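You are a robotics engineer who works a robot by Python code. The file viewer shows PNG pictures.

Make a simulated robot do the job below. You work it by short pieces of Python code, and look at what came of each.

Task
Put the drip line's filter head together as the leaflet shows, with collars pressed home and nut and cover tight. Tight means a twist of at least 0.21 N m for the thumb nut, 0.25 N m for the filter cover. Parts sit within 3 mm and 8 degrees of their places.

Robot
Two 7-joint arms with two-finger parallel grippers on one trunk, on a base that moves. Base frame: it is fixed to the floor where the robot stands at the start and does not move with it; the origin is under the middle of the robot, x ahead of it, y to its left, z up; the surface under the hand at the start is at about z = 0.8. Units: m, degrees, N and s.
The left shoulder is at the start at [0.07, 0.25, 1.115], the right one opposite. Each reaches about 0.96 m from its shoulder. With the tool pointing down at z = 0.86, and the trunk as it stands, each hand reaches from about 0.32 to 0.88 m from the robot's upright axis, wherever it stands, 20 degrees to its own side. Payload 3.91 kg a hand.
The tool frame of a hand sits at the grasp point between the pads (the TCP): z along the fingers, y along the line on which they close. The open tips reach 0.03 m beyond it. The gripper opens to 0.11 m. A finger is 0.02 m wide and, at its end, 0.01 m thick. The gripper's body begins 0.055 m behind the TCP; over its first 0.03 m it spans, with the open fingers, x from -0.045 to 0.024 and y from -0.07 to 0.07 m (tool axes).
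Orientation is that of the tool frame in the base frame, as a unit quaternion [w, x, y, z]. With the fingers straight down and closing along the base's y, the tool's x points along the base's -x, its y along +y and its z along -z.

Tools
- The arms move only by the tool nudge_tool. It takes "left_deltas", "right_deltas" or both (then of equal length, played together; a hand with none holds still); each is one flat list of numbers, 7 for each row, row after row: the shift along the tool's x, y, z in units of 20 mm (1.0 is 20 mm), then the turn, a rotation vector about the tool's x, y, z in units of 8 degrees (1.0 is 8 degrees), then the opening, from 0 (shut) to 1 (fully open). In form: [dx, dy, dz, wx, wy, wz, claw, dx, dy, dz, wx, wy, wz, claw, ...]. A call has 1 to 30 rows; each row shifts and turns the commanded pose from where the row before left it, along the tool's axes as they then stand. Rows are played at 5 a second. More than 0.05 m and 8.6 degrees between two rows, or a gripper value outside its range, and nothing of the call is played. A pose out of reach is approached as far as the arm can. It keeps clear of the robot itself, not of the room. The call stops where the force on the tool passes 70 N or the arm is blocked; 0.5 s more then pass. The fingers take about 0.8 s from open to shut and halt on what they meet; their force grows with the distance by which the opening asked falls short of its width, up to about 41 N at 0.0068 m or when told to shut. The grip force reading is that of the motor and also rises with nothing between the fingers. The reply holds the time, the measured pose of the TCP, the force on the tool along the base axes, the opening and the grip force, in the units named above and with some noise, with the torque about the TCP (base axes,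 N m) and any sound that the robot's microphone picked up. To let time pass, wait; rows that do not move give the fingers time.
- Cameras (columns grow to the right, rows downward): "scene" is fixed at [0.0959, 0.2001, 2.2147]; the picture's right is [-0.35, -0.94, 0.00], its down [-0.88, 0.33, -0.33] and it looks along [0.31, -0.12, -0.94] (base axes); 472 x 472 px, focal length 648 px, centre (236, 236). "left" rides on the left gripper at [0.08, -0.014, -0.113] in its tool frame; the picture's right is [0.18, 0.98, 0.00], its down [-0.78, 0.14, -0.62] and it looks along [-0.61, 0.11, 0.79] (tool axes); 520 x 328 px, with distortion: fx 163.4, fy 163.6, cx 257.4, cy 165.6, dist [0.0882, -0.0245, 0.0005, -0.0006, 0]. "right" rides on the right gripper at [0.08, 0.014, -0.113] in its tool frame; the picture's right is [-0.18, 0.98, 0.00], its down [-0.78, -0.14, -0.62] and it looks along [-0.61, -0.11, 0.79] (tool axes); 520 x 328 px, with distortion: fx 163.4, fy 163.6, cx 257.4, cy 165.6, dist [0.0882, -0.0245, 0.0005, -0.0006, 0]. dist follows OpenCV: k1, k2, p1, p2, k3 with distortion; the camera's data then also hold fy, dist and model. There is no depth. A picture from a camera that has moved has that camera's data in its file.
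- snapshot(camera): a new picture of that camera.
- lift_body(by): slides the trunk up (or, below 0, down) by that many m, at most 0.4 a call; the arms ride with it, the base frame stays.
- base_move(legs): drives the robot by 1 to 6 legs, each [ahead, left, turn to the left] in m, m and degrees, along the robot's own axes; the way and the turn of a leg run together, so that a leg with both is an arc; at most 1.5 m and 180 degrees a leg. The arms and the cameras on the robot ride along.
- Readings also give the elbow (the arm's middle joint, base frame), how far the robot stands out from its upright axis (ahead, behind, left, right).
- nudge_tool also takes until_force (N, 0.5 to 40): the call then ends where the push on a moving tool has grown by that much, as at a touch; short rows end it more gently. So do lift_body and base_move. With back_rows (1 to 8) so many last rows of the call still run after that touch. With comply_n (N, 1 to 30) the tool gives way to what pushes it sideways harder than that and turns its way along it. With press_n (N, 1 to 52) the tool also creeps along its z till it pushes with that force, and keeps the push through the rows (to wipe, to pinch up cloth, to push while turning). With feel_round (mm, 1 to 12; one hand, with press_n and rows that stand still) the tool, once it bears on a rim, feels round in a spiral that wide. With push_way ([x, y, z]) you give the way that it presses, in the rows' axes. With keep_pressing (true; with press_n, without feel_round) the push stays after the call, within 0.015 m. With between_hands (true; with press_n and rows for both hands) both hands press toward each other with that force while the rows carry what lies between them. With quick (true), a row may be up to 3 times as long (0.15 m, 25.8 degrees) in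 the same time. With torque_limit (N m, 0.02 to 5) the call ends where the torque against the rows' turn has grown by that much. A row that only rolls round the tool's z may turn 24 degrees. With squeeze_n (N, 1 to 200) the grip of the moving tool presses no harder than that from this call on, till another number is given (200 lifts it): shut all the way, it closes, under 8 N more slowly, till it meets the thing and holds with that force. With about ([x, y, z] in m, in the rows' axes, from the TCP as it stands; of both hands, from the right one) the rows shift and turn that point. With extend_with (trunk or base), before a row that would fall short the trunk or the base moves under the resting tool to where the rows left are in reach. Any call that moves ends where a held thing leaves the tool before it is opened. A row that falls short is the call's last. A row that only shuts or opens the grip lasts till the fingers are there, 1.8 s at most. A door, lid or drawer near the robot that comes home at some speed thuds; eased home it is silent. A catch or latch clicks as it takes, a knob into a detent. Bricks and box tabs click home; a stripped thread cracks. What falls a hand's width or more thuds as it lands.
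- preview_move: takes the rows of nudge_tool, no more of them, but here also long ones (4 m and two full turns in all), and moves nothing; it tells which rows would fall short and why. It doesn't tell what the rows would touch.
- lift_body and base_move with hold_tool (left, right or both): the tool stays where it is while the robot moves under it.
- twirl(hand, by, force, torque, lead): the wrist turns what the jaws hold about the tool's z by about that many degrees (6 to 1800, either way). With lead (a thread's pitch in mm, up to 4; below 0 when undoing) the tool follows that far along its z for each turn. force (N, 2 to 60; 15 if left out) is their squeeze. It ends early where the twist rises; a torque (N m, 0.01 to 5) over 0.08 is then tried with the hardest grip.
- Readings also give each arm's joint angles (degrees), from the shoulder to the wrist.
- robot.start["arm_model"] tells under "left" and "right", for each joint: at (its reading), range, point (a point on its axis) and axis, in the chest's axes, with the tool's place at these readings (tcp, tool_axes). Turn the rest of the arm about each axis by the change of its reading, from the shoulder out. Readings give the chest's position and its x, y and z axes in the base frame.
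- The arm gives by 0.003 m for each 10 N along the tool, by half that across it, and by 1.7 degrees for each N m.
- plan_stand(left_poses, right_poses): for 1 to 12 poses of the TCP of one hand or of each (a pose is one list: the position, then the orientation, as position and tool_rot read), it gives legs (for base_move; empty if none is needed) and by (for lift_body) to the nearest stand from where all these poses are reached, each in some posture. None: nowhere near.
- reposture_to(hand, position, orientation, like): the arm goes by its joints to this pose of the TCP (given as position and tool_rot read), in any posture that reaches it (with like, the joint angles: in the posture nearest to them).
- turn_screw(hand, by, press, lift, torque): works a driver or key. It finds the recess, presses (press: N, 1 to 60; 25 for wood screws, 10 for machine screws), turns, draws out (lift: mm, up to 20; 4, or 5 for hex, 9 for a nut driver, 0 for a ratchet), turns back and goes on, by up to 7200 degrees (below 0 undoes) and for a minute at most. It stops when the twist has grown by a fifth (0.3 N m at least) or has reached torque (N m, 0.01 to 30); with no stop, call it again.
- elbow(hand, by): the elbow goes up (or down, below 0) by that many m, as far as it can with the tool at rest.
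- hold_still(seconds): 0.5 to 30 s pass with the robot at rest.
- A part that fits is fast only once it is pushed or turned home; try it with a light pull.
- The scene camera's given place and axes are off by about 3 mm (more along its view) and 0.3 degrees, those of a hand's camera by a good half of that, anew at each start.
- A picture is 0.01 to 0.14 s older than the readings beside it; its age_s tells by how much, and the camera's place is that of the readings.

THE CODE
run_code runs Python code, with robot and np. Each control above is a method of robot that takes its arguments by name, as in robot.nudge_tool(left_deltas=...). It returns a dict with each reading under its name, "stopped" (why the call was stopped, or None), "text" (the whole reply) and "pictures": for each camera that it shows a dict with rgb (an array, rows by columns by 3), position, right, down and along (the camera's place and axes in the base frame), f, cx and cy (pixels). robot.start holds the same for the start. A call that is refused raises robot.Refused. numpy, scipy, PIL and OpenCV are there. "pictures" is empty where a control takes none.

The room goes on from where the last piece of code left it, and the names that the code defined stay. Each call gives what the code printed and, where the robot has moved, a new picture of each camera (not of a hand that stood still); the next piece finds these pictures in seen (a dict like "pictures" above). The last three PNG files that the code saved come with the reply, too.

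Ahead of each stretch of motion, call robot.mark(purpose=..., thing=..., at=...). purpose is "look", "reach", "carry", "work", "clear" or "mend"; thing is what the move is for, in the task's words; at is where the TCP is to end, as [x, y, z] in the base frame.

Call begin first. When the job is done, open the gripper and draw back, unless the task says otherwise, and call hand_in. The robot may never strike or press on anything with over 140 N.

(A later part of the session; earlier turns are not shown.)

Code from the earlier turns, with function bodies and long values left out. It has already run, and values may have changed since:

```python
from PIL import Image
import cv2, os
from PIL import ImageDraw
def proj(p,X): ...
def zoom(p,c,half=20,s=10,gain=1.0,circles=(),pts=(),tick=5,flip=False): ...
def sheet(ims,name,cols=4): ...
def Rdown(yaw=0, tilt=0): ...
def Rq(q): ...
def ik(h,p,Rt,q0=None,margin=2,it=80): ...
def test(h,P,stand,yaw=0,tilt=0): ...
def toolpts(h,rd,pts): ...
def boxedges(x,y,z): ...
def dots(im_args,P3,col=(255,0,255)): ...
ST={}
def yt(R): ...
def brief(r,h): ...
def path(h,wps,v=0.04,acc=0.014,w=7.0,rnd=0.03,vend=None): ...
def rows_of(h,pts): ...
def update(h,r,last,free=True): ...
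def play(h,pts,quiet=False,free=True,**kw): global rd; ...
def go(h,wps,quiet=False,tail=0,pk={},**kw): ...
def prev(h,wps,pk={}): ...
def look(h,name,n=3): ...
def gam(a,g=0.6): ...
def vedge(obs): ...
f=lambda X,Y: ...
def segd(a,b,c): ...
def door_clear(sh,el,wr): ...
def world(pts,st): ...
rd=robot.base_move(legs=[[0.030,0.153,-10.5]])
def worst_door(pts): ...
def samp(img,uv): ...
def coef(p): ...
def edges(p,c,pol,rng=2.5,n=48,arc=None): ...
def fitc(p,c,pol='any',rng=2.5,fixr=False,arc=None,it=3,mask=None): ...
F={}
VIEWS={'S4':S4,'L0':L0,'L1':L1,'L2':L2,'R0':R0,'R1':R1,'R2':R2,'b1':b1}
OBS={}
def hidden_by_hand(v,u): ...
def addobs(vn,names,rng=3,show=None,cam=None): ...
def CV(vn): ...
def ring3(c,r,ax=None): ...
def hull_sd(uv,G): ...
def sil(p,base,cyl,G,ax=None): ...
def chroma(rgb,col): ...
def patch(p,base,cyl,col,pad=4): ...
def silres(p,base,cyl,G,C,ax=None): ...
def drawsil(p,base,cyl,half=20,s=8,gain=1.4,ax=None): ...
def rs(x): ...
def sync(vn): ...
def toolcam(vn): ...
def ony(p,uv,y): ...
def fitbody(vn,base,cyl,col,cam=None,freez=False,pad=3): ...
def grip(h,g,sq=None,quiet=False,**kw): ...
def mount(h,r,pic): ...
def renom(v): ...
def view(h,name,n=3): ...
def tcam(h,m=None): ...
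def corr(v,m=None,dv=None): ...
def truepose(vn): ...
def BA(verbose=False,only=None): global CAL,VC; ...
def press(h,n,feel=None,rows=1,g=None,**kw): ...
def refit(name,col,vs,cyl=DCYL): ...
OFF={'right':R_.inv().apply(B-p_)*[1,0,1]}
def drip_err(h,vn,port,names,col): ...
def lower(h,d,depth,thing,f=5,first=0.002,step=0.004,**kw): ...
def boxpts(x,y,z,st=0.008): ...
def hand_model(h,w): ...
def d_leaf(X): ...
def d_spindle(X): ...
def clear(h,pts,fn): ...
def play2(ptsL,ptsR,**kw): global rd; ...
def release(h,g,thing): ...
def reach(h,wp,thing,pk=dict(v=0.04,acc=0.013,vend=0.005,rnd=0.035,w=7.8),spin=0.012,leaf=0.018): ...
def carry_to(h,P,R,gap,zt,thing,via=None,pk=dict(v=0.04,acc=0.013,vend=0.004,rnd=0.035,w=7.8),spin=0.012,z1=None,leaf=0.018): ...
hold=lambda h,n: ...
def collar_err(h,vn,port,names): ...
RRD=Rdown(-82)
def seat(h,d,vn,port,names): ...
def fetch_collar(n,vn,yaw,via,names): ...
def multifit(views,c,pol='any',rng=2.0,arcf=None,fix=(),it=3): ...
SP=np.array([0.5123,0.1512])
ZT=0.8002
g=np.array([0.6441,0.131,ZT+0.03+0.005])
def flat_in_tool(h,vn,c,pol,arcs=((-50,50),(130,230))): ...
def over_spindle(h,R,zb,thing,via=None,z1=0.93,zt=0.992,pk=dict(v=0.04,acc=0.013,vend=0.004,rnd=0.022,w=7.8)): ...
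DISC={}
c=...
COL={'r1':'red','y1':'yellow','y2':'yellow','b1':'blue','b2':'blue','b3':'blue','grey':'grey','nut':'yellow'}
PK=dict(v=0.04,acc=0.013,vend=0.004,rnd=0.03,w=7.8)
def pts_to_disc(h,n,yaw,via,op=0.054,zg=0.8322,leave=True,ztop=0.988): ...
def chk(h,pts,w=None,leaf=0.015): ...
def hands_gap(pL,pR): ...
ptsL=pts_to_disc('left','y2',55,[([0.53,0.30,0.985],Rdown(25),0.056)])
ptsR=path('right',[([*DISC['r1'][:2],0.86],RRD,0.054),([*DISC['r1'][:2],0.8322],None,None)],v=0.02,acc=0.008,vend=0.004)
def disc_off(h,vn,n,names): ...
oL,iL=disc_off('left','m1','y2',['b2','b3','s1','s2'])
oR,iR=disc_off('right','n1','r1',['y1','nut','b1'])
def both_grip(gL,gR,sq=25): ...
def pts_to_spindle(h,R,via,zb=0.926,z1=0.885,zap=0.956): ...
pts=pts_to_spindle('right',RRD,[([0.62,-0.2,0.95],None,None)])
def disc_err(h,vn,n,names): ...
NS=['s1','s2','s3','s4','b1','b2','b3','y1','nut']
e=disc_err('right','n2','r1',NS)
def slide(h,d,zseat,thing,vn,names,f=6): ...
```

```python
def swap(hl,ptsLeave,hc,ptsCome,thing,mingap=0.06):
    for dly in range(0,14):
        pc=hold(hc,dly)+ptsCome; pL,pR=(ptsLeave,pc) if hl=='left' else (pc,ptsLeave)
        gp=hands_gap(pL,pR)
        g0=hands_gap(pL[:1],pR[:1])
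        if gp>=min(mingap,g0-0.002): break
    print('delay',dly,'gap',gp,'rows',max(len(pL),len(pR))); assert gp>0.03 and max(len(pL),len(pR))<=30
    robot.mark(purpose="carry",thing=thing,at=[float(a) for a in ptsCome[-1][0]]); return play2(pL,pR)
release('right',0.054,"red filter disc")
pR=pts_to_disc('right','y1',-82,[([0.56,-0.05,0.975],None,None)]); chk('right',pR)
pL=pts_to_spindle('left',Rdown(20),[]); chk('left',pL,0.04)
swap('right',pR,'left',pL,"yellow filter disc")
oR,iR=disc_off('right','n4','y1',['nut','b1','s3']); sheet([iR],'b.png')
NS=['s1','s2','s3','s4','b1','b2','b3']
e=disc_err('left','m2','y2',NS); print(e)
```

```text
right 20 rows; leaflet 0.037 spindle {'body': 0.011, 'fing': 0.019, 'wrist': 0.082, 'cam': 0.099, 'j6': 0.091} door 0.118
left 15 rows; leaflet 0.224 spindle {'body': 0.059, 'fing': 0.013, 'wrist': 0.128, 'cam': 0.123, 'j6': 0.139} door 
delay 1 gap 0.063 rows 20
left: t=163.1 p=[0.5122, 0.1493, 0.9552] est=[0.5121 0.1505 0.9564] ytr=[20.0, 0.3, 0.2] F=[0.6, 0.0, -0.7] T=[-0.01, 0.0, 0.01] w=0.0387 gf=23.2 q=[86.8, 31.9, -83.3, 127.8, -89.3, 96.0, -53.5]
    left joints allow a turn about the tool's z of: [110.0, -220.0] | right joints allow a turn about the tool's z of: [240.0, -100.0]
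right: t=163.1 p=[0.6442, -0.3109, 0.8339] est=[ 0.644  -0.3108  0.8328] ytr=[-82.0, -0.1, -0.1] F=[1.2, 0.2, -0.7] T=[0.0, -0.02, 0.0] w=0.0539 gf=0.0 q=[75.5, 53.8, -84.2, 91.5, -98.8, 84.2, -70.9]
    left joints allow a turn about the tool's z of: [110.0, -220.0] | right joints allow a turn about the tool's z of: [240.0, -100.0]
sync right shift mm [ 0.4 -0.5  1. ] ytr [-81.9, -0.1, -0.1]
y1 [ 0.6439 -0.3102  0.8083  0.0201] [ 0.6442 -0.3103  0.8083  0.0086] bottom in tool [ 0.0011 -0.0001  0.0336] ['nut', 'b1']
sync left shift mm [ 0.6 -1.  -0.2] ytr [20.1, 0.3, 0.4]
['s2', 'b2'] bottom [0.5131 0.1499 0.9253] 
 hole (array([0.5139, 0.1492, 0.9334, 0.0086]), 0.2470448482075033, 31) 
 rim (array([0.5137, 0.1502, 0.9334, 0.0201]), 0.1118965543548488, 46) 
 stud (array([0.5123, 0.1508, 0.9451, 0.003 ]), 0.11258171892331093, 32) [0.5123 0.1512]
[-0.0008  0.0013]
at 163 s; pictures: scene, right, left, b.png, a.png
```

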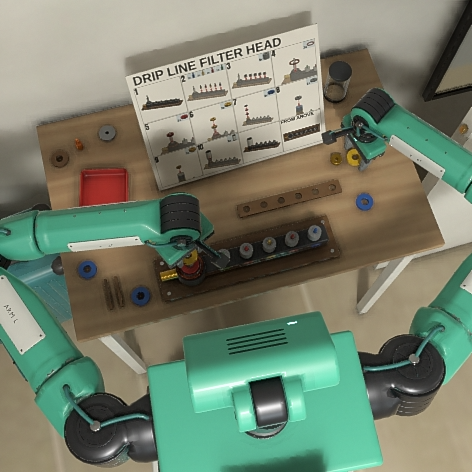

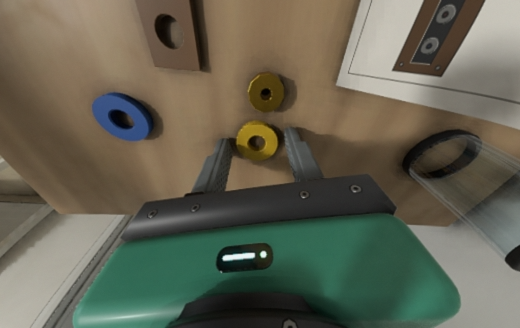

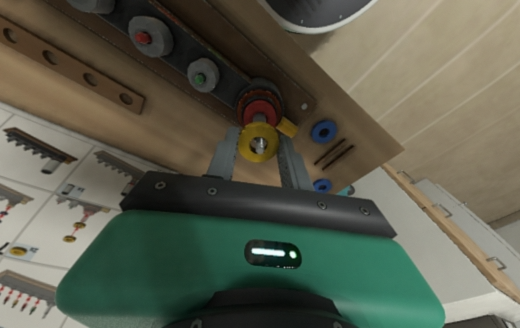

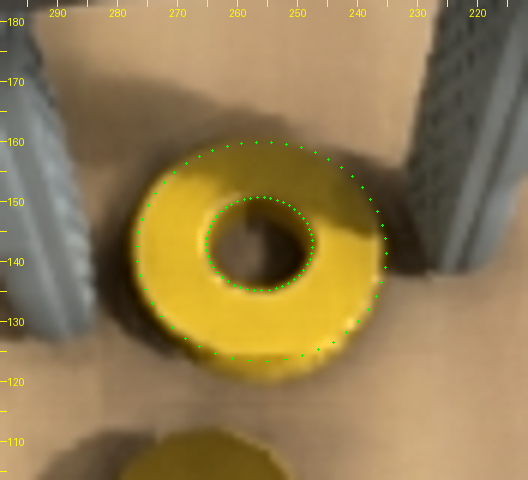

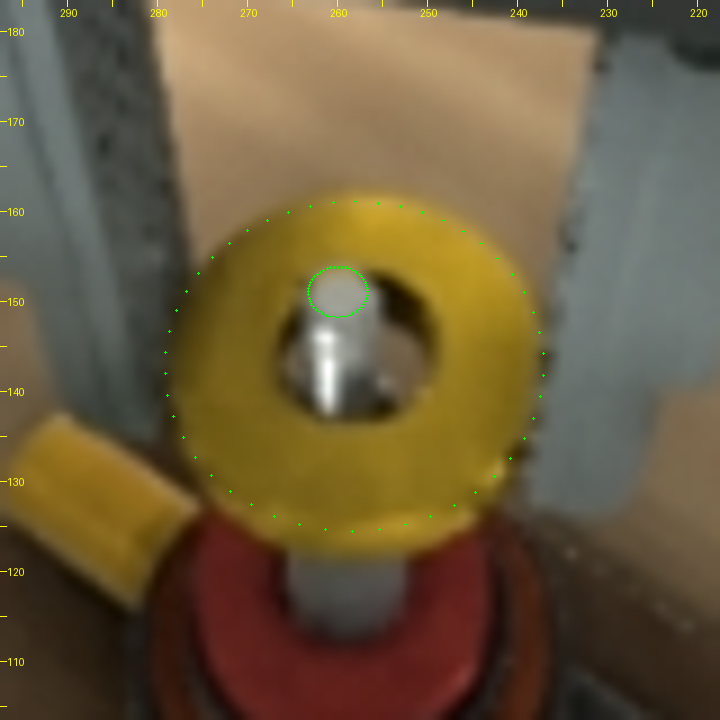

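```python
ok=slide('left',[-0.0013,0.001],0.8747,"yellow filter disc",'m3',NS); assert ok
os.replace('a.png','c.png')
def hand_over(hopen,hclose,thing,gopen=0.054,zt=0.032):
    s=ST[hclose]; dz=np.clip(OFF[hclose][2]-zt,0,0.003) if OFF[hclose][2]>zt+0.0008 else 0.0; OFF[hclose][2]-=dz
    P_={hopen:[(ST[hopen]['p'],ST[hopen]['R'],gopen)],hclose:[(s['p']-[0,0,dz],s['R'],0.0)]}
    if dz: P_={hopen:P_[hopen]*2,hclose:[(s['p']-[0,0,dz],s['R'],s['g'])]+P_[hclose]}
    robot.mark(purpose="reach",thing=thing,at=[float(a) for a in P_[hclose][-1][0]]); play2(P_['left'],P_['right'],squeeze_n=25)
hand_over('left','right',"yellow filter disc"); assert 0.036<rd['right_gripper_width']<0.042
pL=pts_to_disc('left','b2',10,[([0.56,0.28,0.975],None,None)]); chk('left',pL)
pR=pts_to_spindle('right',RRD,[([0.58,-0.15,0.96],None,None)]); chk('right',pR,0.04)
swap('left',pL,'right',pR,"yellow filter disc")
oL,iL=disc_off('left','m4','b2',['b3','s1','s2']); sheet([iL],'b.png')
NS=['s1','s2','s3','s4','b3']
e=disc_err('right','n5','y1',NS); print(e)
```

```text
left: t=166.2 p=[0.5115, 0.1514, 0.9066] est=[0.5115 0.1514 0.9066] ytr=[20.0, 0.3, 0.2] F=[-0.6, -1.0, -0.3] T=[-0.05, -0.01, -0.01] w=0.0387 gf=23.2 q=[82.2, 32.4, -87.2, 127.9, -96.2, 93.2, -54.1]
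    left joints allow a turn about the tool's z of: [110.0, -230.0] | stopped in row 12 (left hand): the force on the tool changed by as much as was asked; the commanded pose now lies on the row's line, as far along as the tool got
sync left shift mm [ 0.1  0.  -0.4] ytr [20.1, 0.2, 0.3]
bottom at [0.5119 0.1517 0.8752] seat 0.8747
left: t=167.2 p=[0.5116, 0.1514, 0.9061] est=[0.5116 0.1514 0.9062] ytr=[20.0, 0.2, 0.3] F=[0.1, 1.4, 0.1] T=[0.03, -0.02, 0.02] w=0.0539 gf=0.0 q=[82.2, 32.3, -87.3, 127.8, -96.3, 93.2, -54.1]
    left joints allow a turn about the tool's z of: [110.0, -230.0] | right joints allow a turn about the tool's z of: [240.0, -100.0]
right: t=167.2 p=[0.6449, -0.3124, 0.8325] est=[ 0.6445 -0.3115  0.8323] ytr=[-82.0, -0.2, -0.2] F=[1.1, 0.7, -0.2] T=[-0.02, 0.04, -0.01] w=0.0377 gf=22.8 q=[75.4, 53.7, -84.2, 91.3, -98.7, 84.2, -71.1]
    left joints allow a turn about the tool's z of: [110.0, -230.0] | right joints allow a turn about the tool's z of: [240.0, -100.0]
left 14 rows; leaflet 0.19 spindle {'body': 0.017, 'fing': 0.019, 'wrist': 0.088, 'cam': 0.105, 'j6': 0.097} door 
right 21 rows; leaflet 0.044 spindle {'body': 0.06, 'fing': 0.013, 'wrist': 0.129, 'cam': 0.139, 'j6': 0.14} door 0.117
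delay 0 gap 0.076 rows 21
left: t=172.6 p=[0.6009, 0.3675, 0.8307] est=[0.6012 0.368  0.8317] ytr=[10.1, -0.2, -0.1] F=[0.2, 0.1, -1.0] T=[-0.02, 0.01, -0.01] w=0.0539 gf=0.1 q=[70.3, 66.2, -84.1, 123.9, -103.3, 84.2, -101.2]
    left joints allow a turn about the tool's z of: [70.0, -270.0] | right joints allow a turn about the tool's z of: [170.0, -160.0]
right: t=172.6 p=[0.513, 0.1501, 0.9569] est=[0.5126 0.1501 0.9576] ytr=[-82.0, 0.2, -0.2] F=[-0.4, 1.0, -0.1] T=[-0.03, -0.01, -0.01] w=0.0377 gf=23.4 q=[87.3, 8.1, -83.6, 111.5, -90.4, 96.6, -5.4]
    left joints allow a turn about the tool's z of: [70.0, -270.0] | right joints allow a turn about the tool's z of: [170.0, -160.0]
sync left shift mm [ 0.6 -0.5 -0.1] ytr [10.2, -0.2, -0.1]
b2 [0.6012 0.3681 0.8083 0.0201] [0.6006 0.3683 0.8083 0.0086] bottom in tool [0.0007 0.0009 0.0314] []
sync right shift mm [ 0.5 -0.1 -0.6] ytr [-82.0, 0.0, -0.2]
['s1', 's2'] bottom [0.5129 0.1511 0.925 ] 
 hole (array([0.5129, 0.1515, 0.9331, 0.0086]), 0.004303866877294787, 48) 
 rim (array([0.5131, 0.151 , 0.9331, 0.0201]), 0.22509117811685972, 35) 
 stud (array([0.5126, 0.1509, 0.9451, 0.003 ]), 0.10521588268260221, 28) [0.5123 0.1512]
[-0.0006  0.0001]
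at 173 s; pictures: scene, right, left, c.png, b.png, a.png
```

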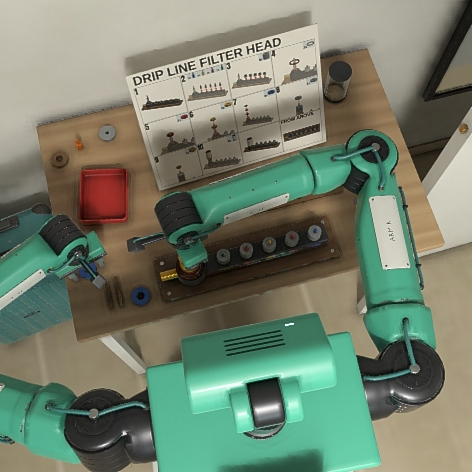

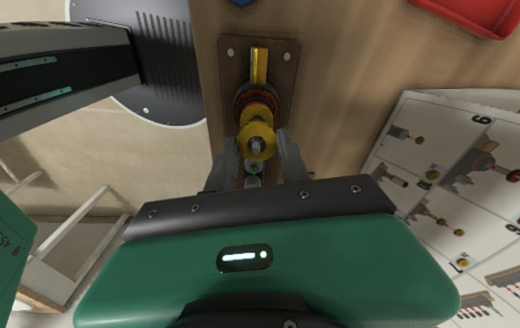

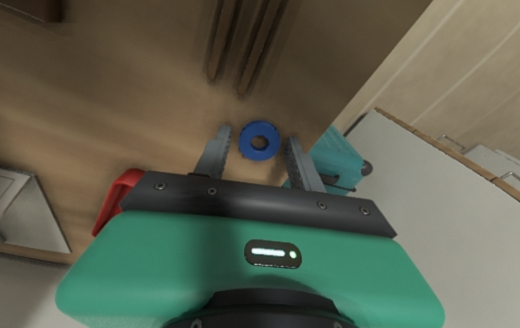

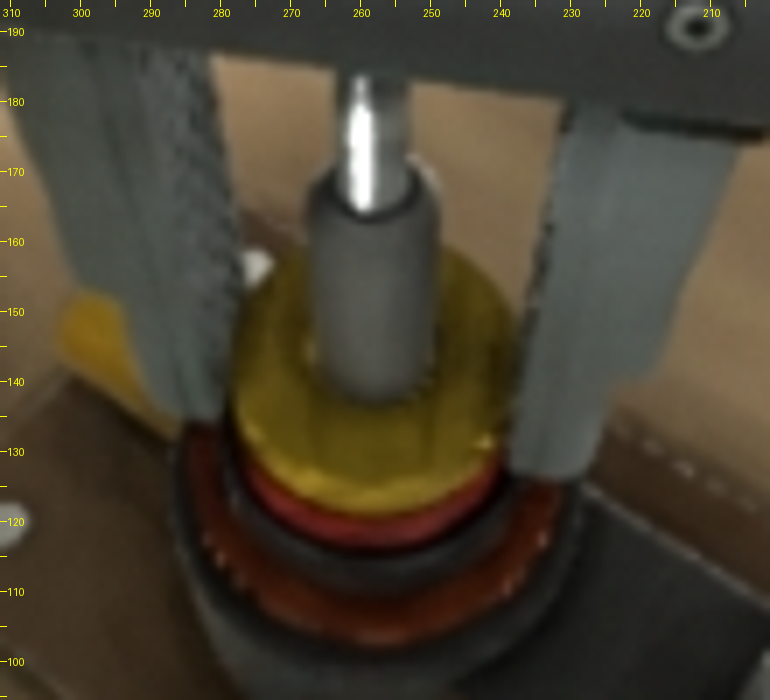

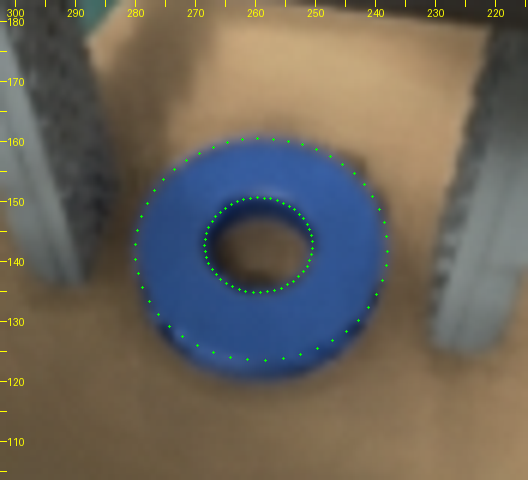

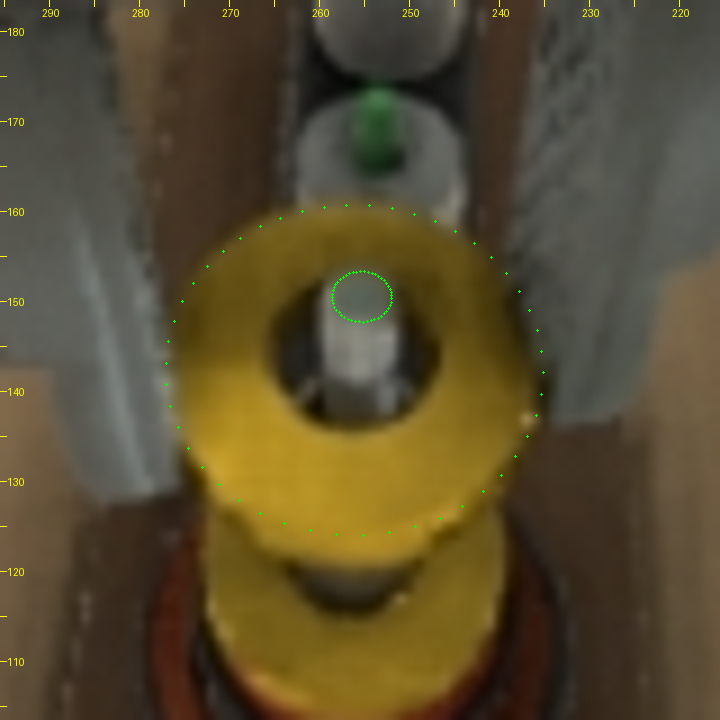

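```python
ok=slide('right',[-0.0004,-0.0001],0.8829,"yellow filter disc",'n6',NS); assert ok
os.replace('a.png','c.png')
hand_over('right','left',"blue filter disc"); assert 0.036<rd['left_gripper_width']<0.042
pR=pts_to_disc('right','b1',-82,[([0.53,-0.12,0.975],None,None)]); chk('right',pR)
pL=pts_to_spindle('left',Rdown(10),[]); chk('left',pL,0.04)
swap('right',pR,'left',pL,"blue filter disc")
oR,iR=disc_off('right','n7','b1',['nut','s3','s4']); sheet([iR],'b.png')
e=disc_err('left','m5','b2',NS); print(e)
```

```text
right: t=175.3 p=[0.5119, 0.1508, 0.9167] est=[0.5119 0.1508 0.9167] ytr=[-82.0, 0.2, -0.2] F=[-0.4, -0.4, -0.6] T=[0.0, 0.02, 0.03] w=0.0377 gf=23.6 q=[84.5, 8.3, -87.4, 111.6, -94.4, 93.7, -5.5]
    right joints allow a turn about the tool's z of: [180.0, -160.0] | stopped in row 10 (right hand): the force on the tool changed by as much as was asked; the commanded pose now lies on the row's line, as far along as the tool got
sync right shift mm [0.1 0.1 0.3] ytr [-82.0, 0.1, -0.2]
bottom at [0.5118 0.1518 0.885 ] seat 0.8829
left: t=176.3 p=[0.6005, 0.3677, 0.8305] est=[0.6016 0.3675 0.8314] ytr=[10.2, -0.4, -0.3] F=[0.8, 0.0, -0.3] T=[0.03, 0.02, -0.01] w=0.0382 gf=23.0 q=[72.7, 66.4, -87.0, 123.9, -102.7, 83.0, -101.1]
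    left_mean force: [-0.19, 0.09, 0.26] | right_mean force: [0.15, 0.05, -0.01] | left joints allow a turn about the tool's z of: [70.0, -270.0] | right joints allow a turn about the tool's z of: [180.0, -160.0]
right: t=176.3 p=[0.5129, 0.1501, 0.9168] est=[0.5122 0.1507 0.9169] ytr=[-82.0, 0.2, -0.2] F=[0.1, 0.2, -0.3] T=[0.02, 0.02, 0.01] w=0.054 gf=0.0 q=[84.5, 8.3, -87.4, 111.5, -94.4, 93.7, -5.7]
    left_mean force: [-0.19, 0.09, 0.26] | right_mean force: [0.15, 0.05, -0.01] | left joints allow a turn about the tool's z of: [70.0, -270.0] | right joints allow a turn about the tool's z of: [180.0, -160.0]
right 19 rows; leaflet 0.13 spindle {'body': 0.028, 'fing': 0.02, 'wrist': 0.098, 'cam': 0.114, 'j6': 0.108} door 0.16
left 15 rows; leaflet 0.191 spindle {'body': 0.059, 'fing': 0.013, 'wrist': 0.129, 'cam': 0.13, 'j6': 0.139} door 
delay 1 gap 0.068 rows 19
left: t=181.3 p=[0.5139, 0.1523, 0.9573] est=[0.5133 0.1517 0.9574] ytr=[10.3, -0.1, 0.1] F=[0.0, 0.3, 0.4] T=[0.03, 0.01, 0.02] w=0.0382 gf=22.5 q=[85.9, 32.3, -81.3, 127.9, -88.9, 97.3, -63.7]
    left joints allow a turn about the tool's z of: [100.0, -230.0] | right joints allow a turn about the tool's z of: [230.0, -110.0]
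right: t=181.3 p=[0.5307, -0.2849, 0.8316] est=[ 0.5306 -0.2845  0.832 ] ytr=[-82.0, 0.0, 0.2] F=[-0.4, 0.0, -0.2] T=[0.01, -0.01, 0.03] w=0.054 gf=0.1 q=[69.7, 66.0, -81.2, 114.3, -101.8, 84.3, -60.4]
    left joints allow a turn about the tool's z of: [100.0, -230.0] | right joints allow a turn about the tool's z of: [230.0, -110.0]
sync right shift mm [ 0.1 -0.3  0.1] ytr [-82.0, 0.0, 0.2]
b1 [ 0.5313 -0.2842  0.8083  0.0201] [ 0.5308 -0.2838  0.8083  0.0086] bottom in tool [0.0007 0.0004 0.0319] ['nut']
sync left shift mm [-0.1  0.8  0.9] ytr [10.3, -0.1, 0.2]
['s2', 'b3'] bottom [0.5124 0.1524 0.9269] 
 hole (array([0.5134, 0.1526, 0.935 , 0.0086]), 0.39521317629167074, 26) 
 rim (array([0.5134, 0.1525, 0.935 , 0.0201]), 0.1134715370340565, 48) 
 stud (array([0.5124, 0.1515, 0.9451, 0.003 ]), 0.11612944507858397, 35) [0.5123 0.1512]
[-0.0001 -0.0012]
at 181 s; pictures: scene, right, left, c.png, b.png, a.png
```

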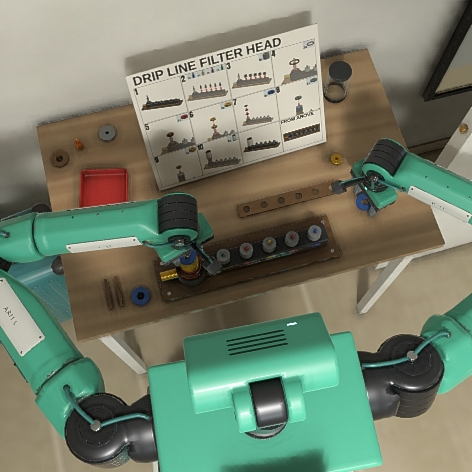

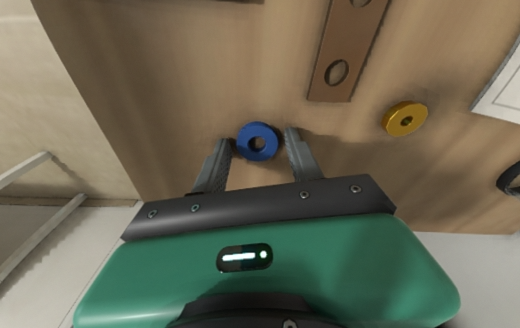

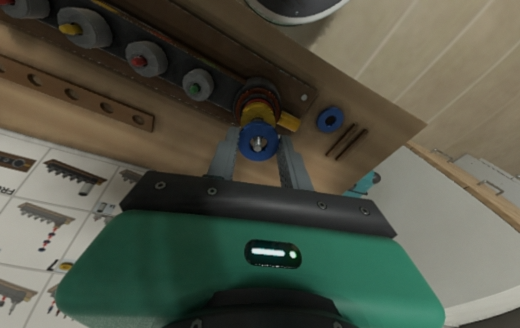

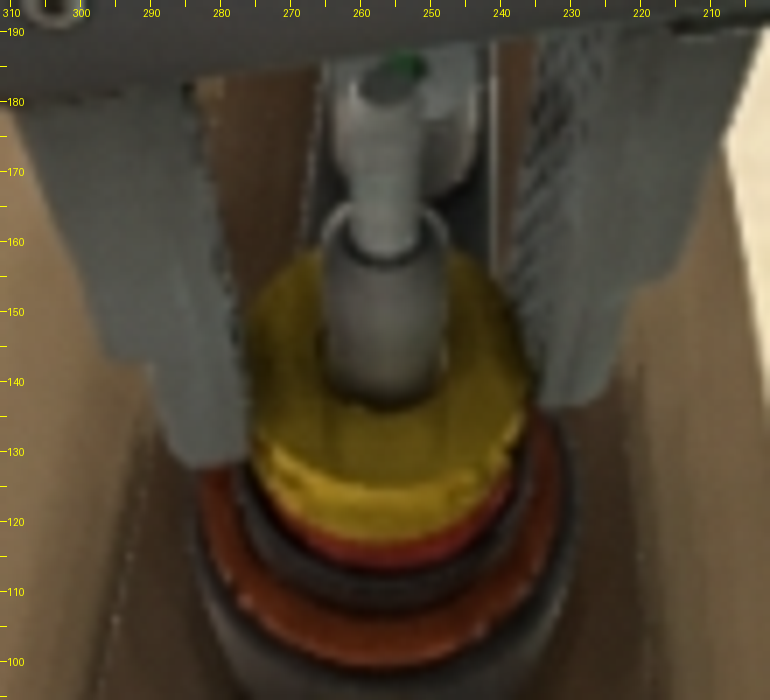

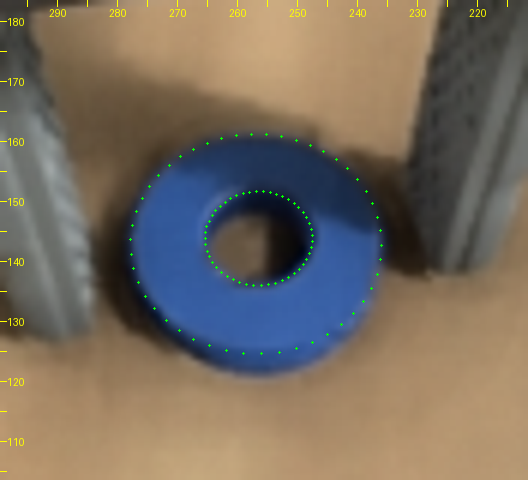

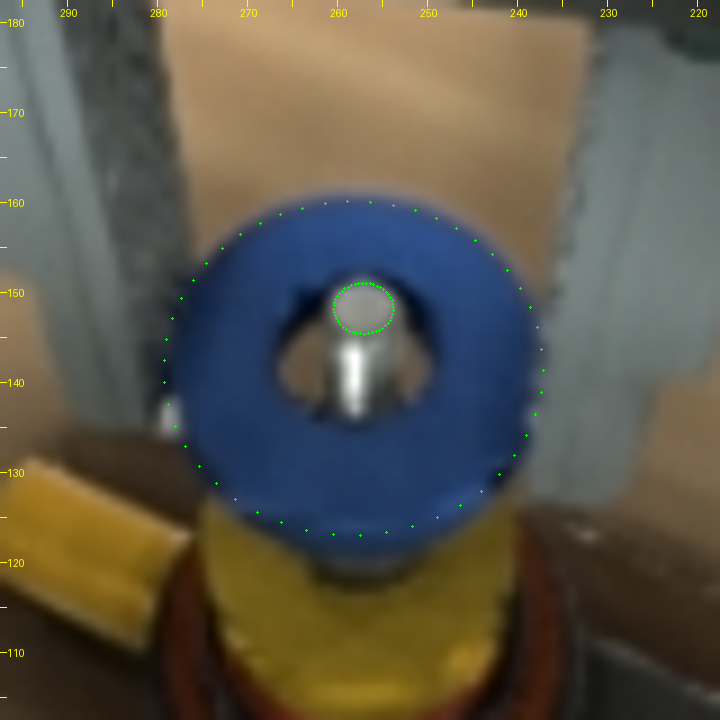

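```python
ok=slide('left',[-0.0007,-0.0011],0.8912,"blue filter disc",'m6',NS); assert ok
os.replace('a.png','c.png')
hand_over('left','right',"blue filter disc"); assert 0.036<rd['right_gripper_width']<0.042
c=ST['left']['p']; g=np.array([*DISC['b3'][:2],0.8325])
pL=path('left',[([c[0],c[1],0.995],None,None),([g[0],g[1]-0.01,0.985],Rdown(-35),None),([g[0],g[1],0.90],Rdown(-55),0.054),(g,None,None)],**PK); chk('left',pL)
print(robot.preview_move(left_deltas=rows_of('left',pL))['text'])
assert min(clear('left',pL,d_spindle).values())>0.012
robot.mark(purpose="reach",thing="blue filter disc",at=[float(a) for a in g]); play('left',pL)
oL,iL=disc_off('left','m7','b3',['s1','s2']); sheet([iL],'b.png')
```

```text
left: t=183.7 p=[0.5119, 0.1511, 0.9264] est=[0.5119 0.1511 0.9264] ytr=[10.3, -0.2, 0.0] F=[-1.1, -1.3, -0.4] T=[-0.04, 0.02, 0.03] w=0.0382 gf=22.8 q=[82.9, 32.3, -83.9, 128.0, -93.4, 95.5, -63.9]
    left joints allow a turn about the tool's z of: [100.0, -240.0] | stopped in row 9 (left hand): the force on the tool changed by as much as was asked; the commanded pose now lies on the row's line, as far along as the tool got
sync left shift mm [ 0.5 -0.   0.1] ytr [10.3, -0.2, 0.1]
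bottom at [0.5115 0.151  0.8951] seat 0.8912
Traceback (most recent call last):
  File "code80", line 2, in <module>
    ok=slide('left',[-0.0007,-0.0011],0.8912,"blue filter disc",'m6',NS); assert ok
                                                                                 ^^
AssertionError
at 184 s; pictures: scene, left, a.png
```

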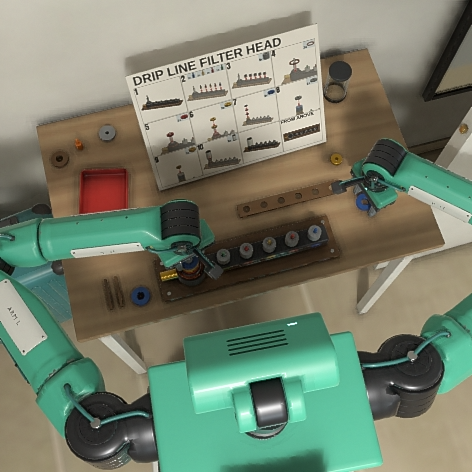

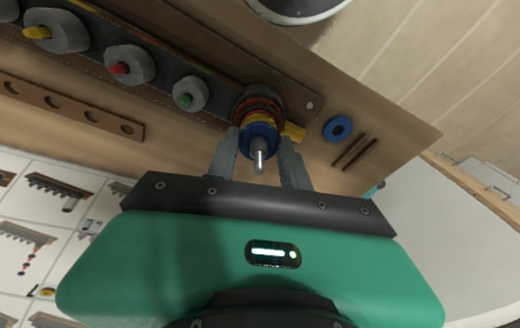

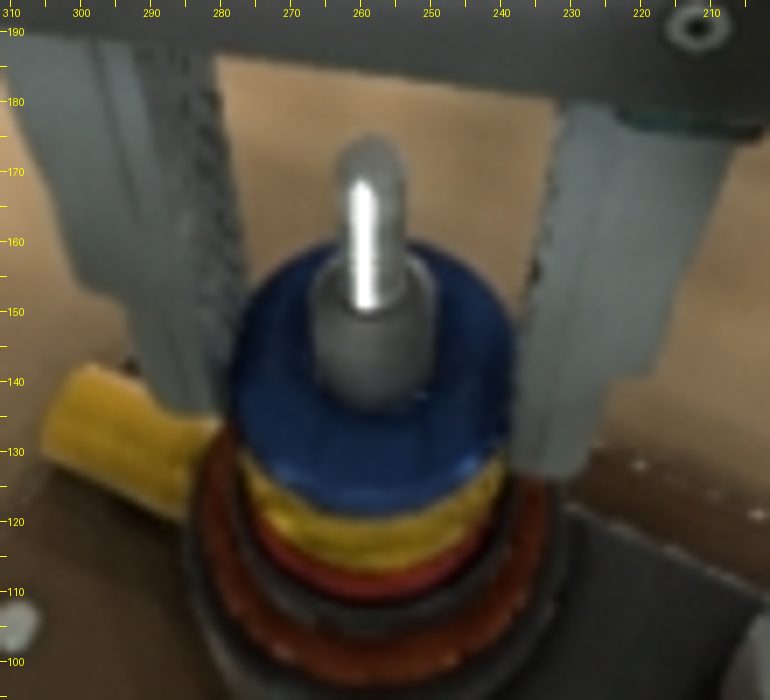

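```python
def stackprofile(vn,z0=0.845,z1=0.95,r=0.0198):
    q=CV(vn); a=np.arctan2(*(q['position']-[*SP,0])[1::-1]); zs=np.arange(z1,z0,-0.0002); th=a+np.radians(np.linspace(-80,80,200))
    X=np.stack([SP[0]+r*np.cos(th)[None]+0*zs[:,None],SP[1]+r*np.sin(th)[None]+0*zs[:,None],zs[:,None]+0*th[None]],-1)
    im=Image.fromarray(np.clip(samp(coef(q),proj(q,X))*1.7,0,255).astype(np.uint8)).resize((300,len(zs)*2)); d=ImageDraw.Draw(im)
    for z in np.arange(z0,z1,0.005): y=(z1-z)/0.0001; d.line([(0,y),(14,y)],fill=(0,255,0)); d.text((16,y-5),'%.3f'%z,fill=(0,255,0))
    d.text((120,2),vn); return im
sheet([stackprofile(v) for v in ('m6','m5','n6','m3','n3')],'a.png',5)
```

```text
at 184 s; pictures: a.png
```

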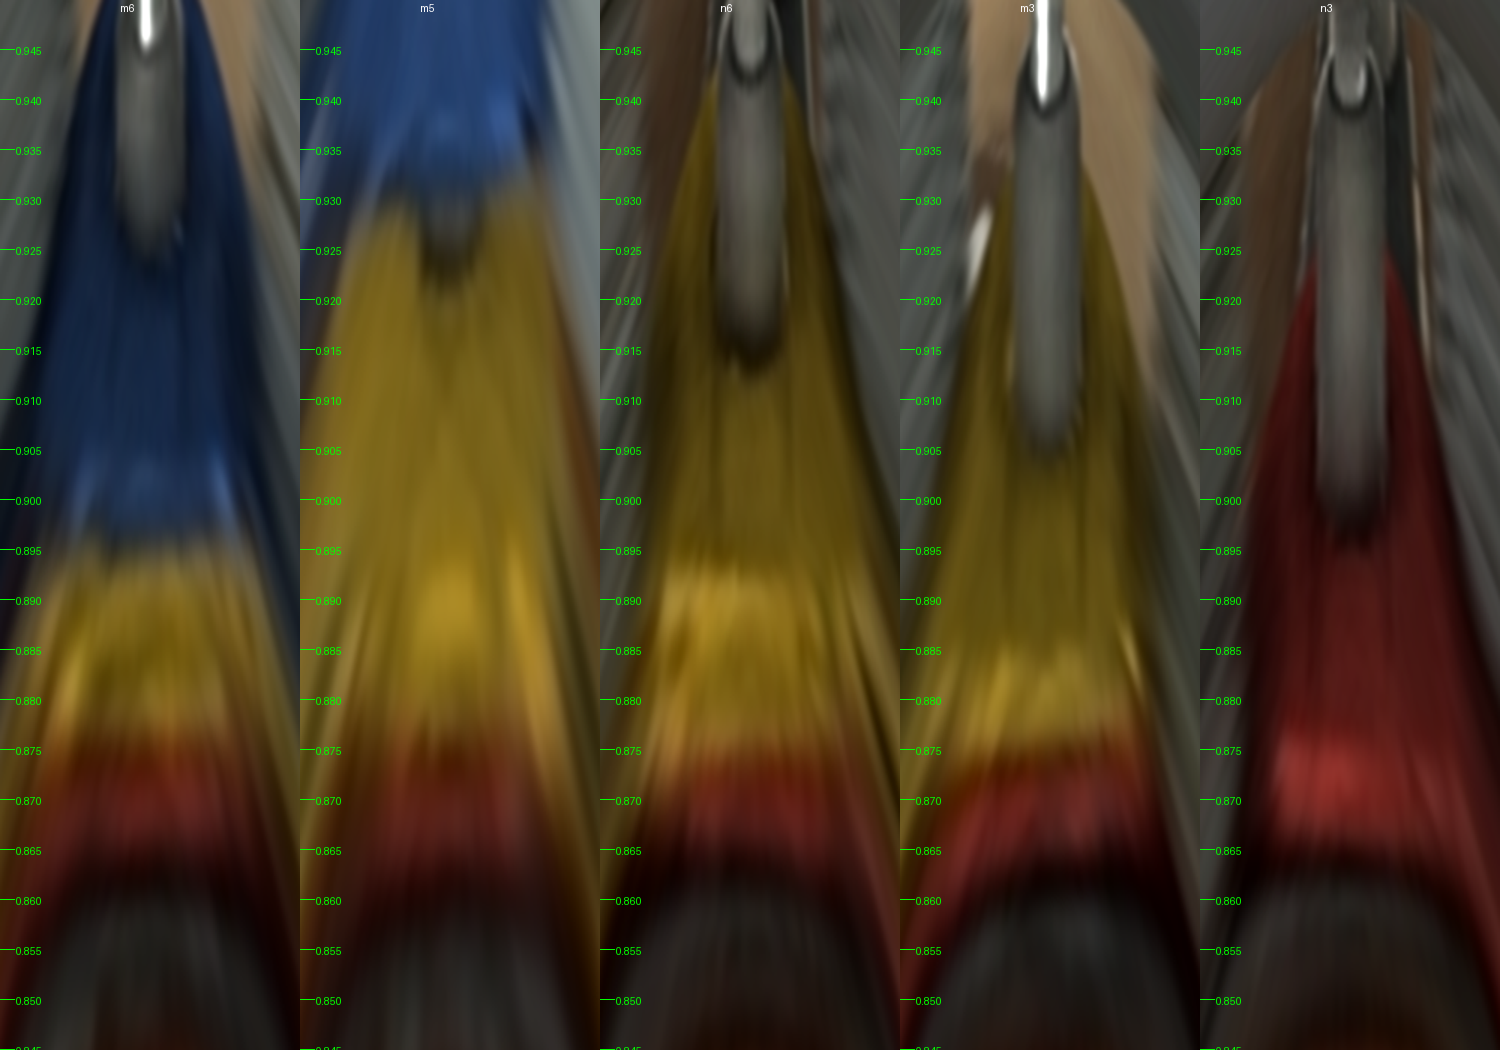

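```python
hand_over('left','right',"blue filter disc"); assert 0.036<rd['right_gripper_width']<0.042
c=ST['left']['p']; g=np.array([*DISC['b3'][:2],0.8325])
pL=path('left',[([c[0],c[1],0.995],None,None),([g[0],g[1]-0.01,0.985],Rdown(-35),None),([g[0],g[1],0.90],Rdown(-55),0.054),(g,None,None)],**PK); chk('left',pL)
t_=robot.preview_move(left_deltas=rows_of('left',pL))['text']; print(t_)
assert min(clear('left',pL,d_spindle).values())>0.012 and 'every row is in reach' in t_
robot.mark(purpose="reach",thing="blue filter disc",at=[float(a) for a in g]); play('left',pL)
oL,iL=disc_off('left','m7','b3',['s1','s2']); sheet([iL],'b.png')
```

```text
left: t=184.7 p=[0.5119, 0.1509, 0.9261] est=[0.5123 0.151  0.9265] ytr=[10.3, 0.3, -0.1] F=[-0.7, -0.3, 0.2] T=[0.01, 0.04, -0.02] w=0.054 gf=0.0 q=[82.9, 32.3, -84.0, 128.2, -93.8, 95.5, -63.7]
    left_mean force: [-0.33, 0.03, 0.2] | right_mean force: [-0.2, -0.08, 0.02] | left joints allow a turn about the tool's z of: [100.0, -240.0] | right joints allow a turn about the tool's z of: [230.0, -110.0]
right: t=184.7 p=[0.5309, -0.2848, 0.8313] est=[ 0.5307 -0.2848  0.8319] ytr=[-82.0, -0.1, -0.1] F=[-0.4, 0.4, 0.4] T=[0.02, -0.03, 0.0] w=0.039 gf=24.0 q=[69.7, 66.0, -81.1, 114.1, -101.6, 84.3, -60.5]
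    left_mean force: [-0.33, 0.03, 0.2] | right_mean force: [-0.2, -0.08, 0.02] | left joints allow a turn about the tool's z of: [100.0, -240.0] | right joints allow a turn about the tool's z of: [230.0, -110.0]
left 16 rows; leaflet 0.205 spindle {'body': 0.037, 'fing': 0.014, 'wrist': 0.078, 'cam': 0.121, 'j6': 0.08} door 
every row is in reach
left: t=188.4 p=[0.5006, 0.2771, 0.831] est=[0.5006 0.2761 0.832 ] ytr=[-55.4, 0.3, 0.2] F=[0.1, 0.4, -0.2] T=[0.02, 0.02, -0.01] w=0.054 gf=0.0 q=[68.1, 54.5, -85.5, 137.6, -109.0, 90.2, -142.1]
    left joints allow a turn about the tool's z of: [30.0, -320.0]
sync left shift mm [-0.2  0.5 -1. ] ytr [-55.4, 0.3, 0.2]
b3 [0.4995 0.2762 0.8083 0.0201] [0.499  0.2761 0.8083 0.0086] bottom in tool [ 0.0004 -0.0013  0.0308] []
at 188 s; pictures: scene, right, left, b.png
```

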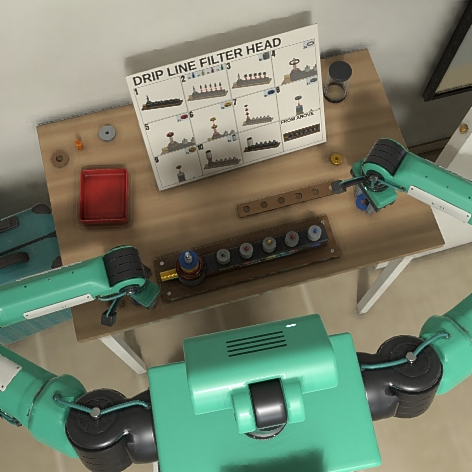

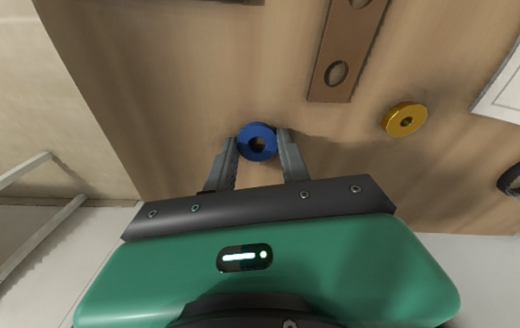

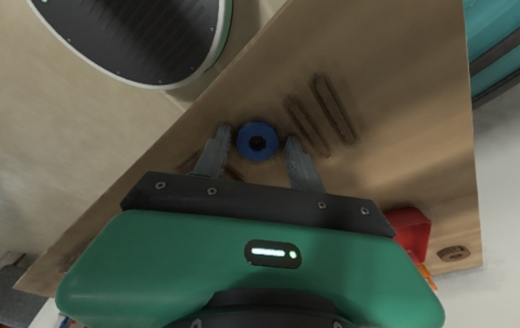

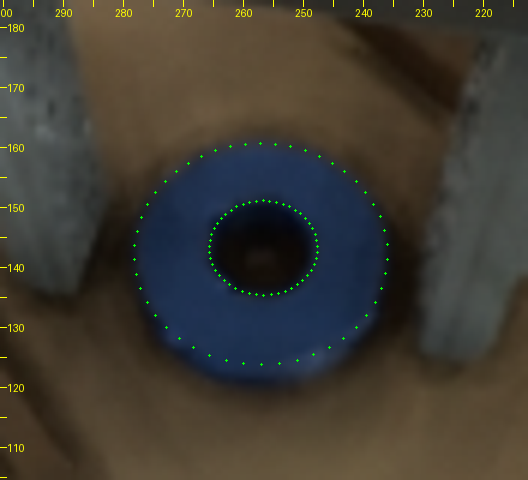

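```python
robot.mark(purpose="reach",thing="blue filter disc",at=[float(a) for a in ST['left']['p']])
grip('left',0.0,25,quiet=True); assert 0.036<rd['left_gripper_width']<0.042
pL=pts_to_spindle('left',Rdown(-40),[],zb=0.927,z1=0.94); chk('left',pL,0.04)
print([((a+b.apply(OFF['left'])-[*SP,0])*1e3).round(0).tolist() for a,b,_ in pL])
robot.mark(purpose="carry",thing="blue filter disc",at=[float(a) for a in pL[-1][0]]); play('left',pL)
NS=['s1','s2','s3','s4']
e=disc_err('left','m8','b3',NS); print(e)
```

```text
left 14 rows; leaflet 0.208 spindle {'body': 0.058, 'fing': 0.013, 'wrist': 0.079, 'cam': 0.139, 'j6': 0.084} door 
[[-12.0, 125.0, 808.0], [-12.0, 125.0, 826.0], [-12.0, 125.0, 855.0], [-12.0, 124.0, 890.0], [-11.0, 111.0, 920.0], [-8.0, 86.0, 944.0], [-6.0, 58.0, 963.0], [-3.0, 28.0, 970.0], [-1.0, 5.0, 971.0], [0.0, 0.0, 962.0], [0.0, 0.0, 956.0], [0.0, 0.0, 946.0], [0.0, 0.0, 937.0], [0.0, 0.0, 927.0]]
left: t=192.6 p=[0.5138, 0.1507, 0.9572] est=[0.513  0.1509 0.9576] ytr=[-39.9, -0.2, 0.2] F=[-0.7, -0.2, -0.6] T=[0.0, 0.02, -0.04] w=0.0388 gf=23.3 q=[88.3, 31.9, -82.0, 127.2, -87.0, 96.8, -113.9]
    left joints allow a turn about the tool's z of: [50.0, -290.0]
sync left shift mm [ 2.  -1.   0.1] ytr [-39.9, -0.2, 0.2]
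['s1', 's2', 's4'] bottom [0.5147 0.1503 0.9269] 
 hole (array([0.5136, 0.151 , 0.935 , 0.0086]), 0.18781657606616475, 34) 
 rim (array([0.514 , 0.151 , 0.935 , 0.0201]), 0.1323964534895538, 44) 
 stud (array([0.5121, 0.1516, 0.9451, 0.003 ]), 0.11489425898213425, 35) [0.5123 0.1512]
[-0.0024  0.0009]
at 193 s; pictures: scene, left, a.png
```

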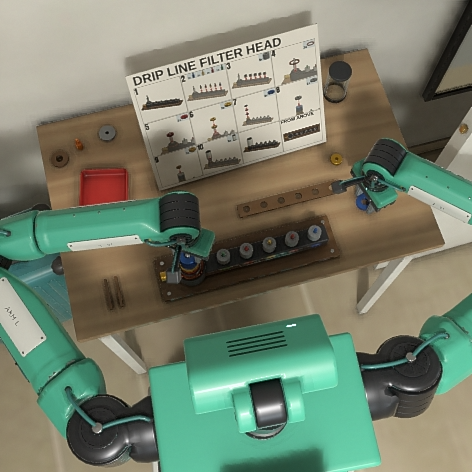

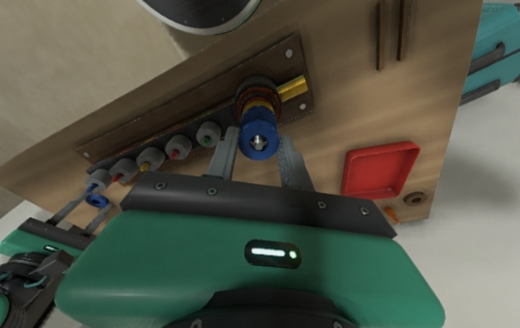

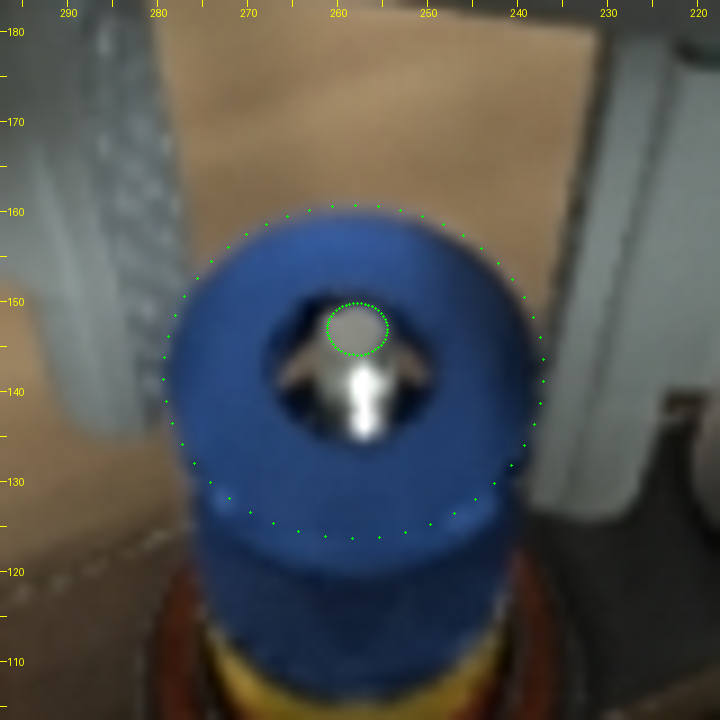

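```python
ok=slide('left',[-0.0013,0.0005],0.9025,"blue filter disc",'m9',NS); assert ok
os.replace('a.png','c.png')
release('left',0.054,"blue filter disc")
DISC['grey']=np.array([0.9171,0.2261,0.8071,0.0201])
c=ST['left']['p']; g=np.array([*DISC['grey'][:2],0.832])
pL=path('left',[([c[0],c[1],1.0],None,None),([0.66,0.28,0.98],Rdown(-15),None),([0.84,0.275,0.93],Rdown(-3),None),([g[0],g[1],0.885],None,0.054),(g,None,None)],v=0.045,acc=0.013,vend=0.004,rnd=0.035,w=7.8); chk('left',pL,leaf=0.02)
pR=pts_to_spindle('right',RRD,[([0.53,-0.17,0.96],None,None)],zb=0.927); chk('right',pR,0.04)
swap('left',pL,'right',pR,"blue filter disc")
oL,iL=disc_off('left','m10','grey',['grey']); sheet([iL],'b.png')
e=disc_err('right','n8','b1',NS); print(e)
```

```text
left: t=194.6 p=[0.5134, 0.1508, 0.9346] est=[0.5134 0.1508 0.9346] ytr=[-39.9, -0.2, 0.2] F=[-0.6, 0.1, -0.1] T=[-0.01, 0.0, -0.01] w=0.0388 gf=23.8 q=[86.1, 32.2, -83.7, 127.8, -90.1, 95.6, -113.8]
    left joints allow a turn about the tool's z of: [50.0, -280.0] | stopped in row 7 (left hand): the force on the tool changed by as much as was asked; the commanded pose now lies on the row's line, as far along as the tool got
sync left shift mm [-0.2  0.2  0.5] ytr [-39.8, -0.2, 0.2]
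bottom at [0.5129 0.1514 0.9044] seat 0.9025
left 18 rows; leaflet 0.025 spindle {'body': 0.045, 'fing': 0.017, 'wrist': 0.115, 'cam': 0.128, 'j6': 0.125} door 
right 20 rows; leaflet 0.138 spindle {'body': 0.061, 'fing': 0.013, 'wrist': 0.13, 'cam': 0.14, 'j6': 0.141} door 0.159
delay 0 gap 0.204 rows 20
left: t=200.1 p=[0.9173, 0.2253, 0.831] est=[0.9172 0.2258 0.8317] ytr=[-3.0, 0.1, 0.0] F=[0.0, 0.1, 0.5] T=[-0.01, -0.04, 0.02] w=0.0537 gf=0.1 q=[81.0, 20.4, -84.6, 46.9, -98.0, 85.6, -146.0]
    left joints allow a turn about the tool's z of: [20.0, -320.0] | right joints allow a turn about the tool's z of: [180.0, -160.0]
right: t=200.1 p=[0.5127, 0.1514, 0.9606] est=[0.5125 0.1508 0.9595] ytr=[-82.0, 0.0, 0.0] F=[-0.2, 0.0, 0.2] T=[-0.02, 0.01, -0.03] w=0.039 gf=23.3 q=[90.0, 8.1, -84.0, 111.6, -88.1, 95.6, -5.0]
    left joints allow a turn about the tool's z of: [20.0, -320.0] | right joints allow a turn about the tool's z of: [180.0, -160.0]
sync left shift mm [ 1.3 -1.3  0.7] ytr [-3.0, 0.1, -0.0]
grey [0.9167 0.2261 0.8071 0.0201] [0.917  0.2262 0.8071 0.0043] bottom in tool [0.0018 0.0016 0.0321] ['grey']
sync right shift mm [ 0.3 -0.2  0.7] ytr [-81.9, 0.0, 0.0]
['s1', 's2'] bottom [0.5128 0.1513 0.9283] 
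 hole (array([0.5129, 0.1514, 0.9364, 0.0086]), 0.10281217527177153, 44) 
 rim (array([0.5134, 0.1508, 0.9364, 0.0201]), 0.13084259428409686, 48) 
 stud (array([0.5125, 0.1507, 0.9451, 0.003 ]), 0.28038701338260735, 21) [0.5123 0.1512]
[-0.0005 -0.0001]
at 200 s; pictures: scene, right, left, c.png, b.png, a.png
```

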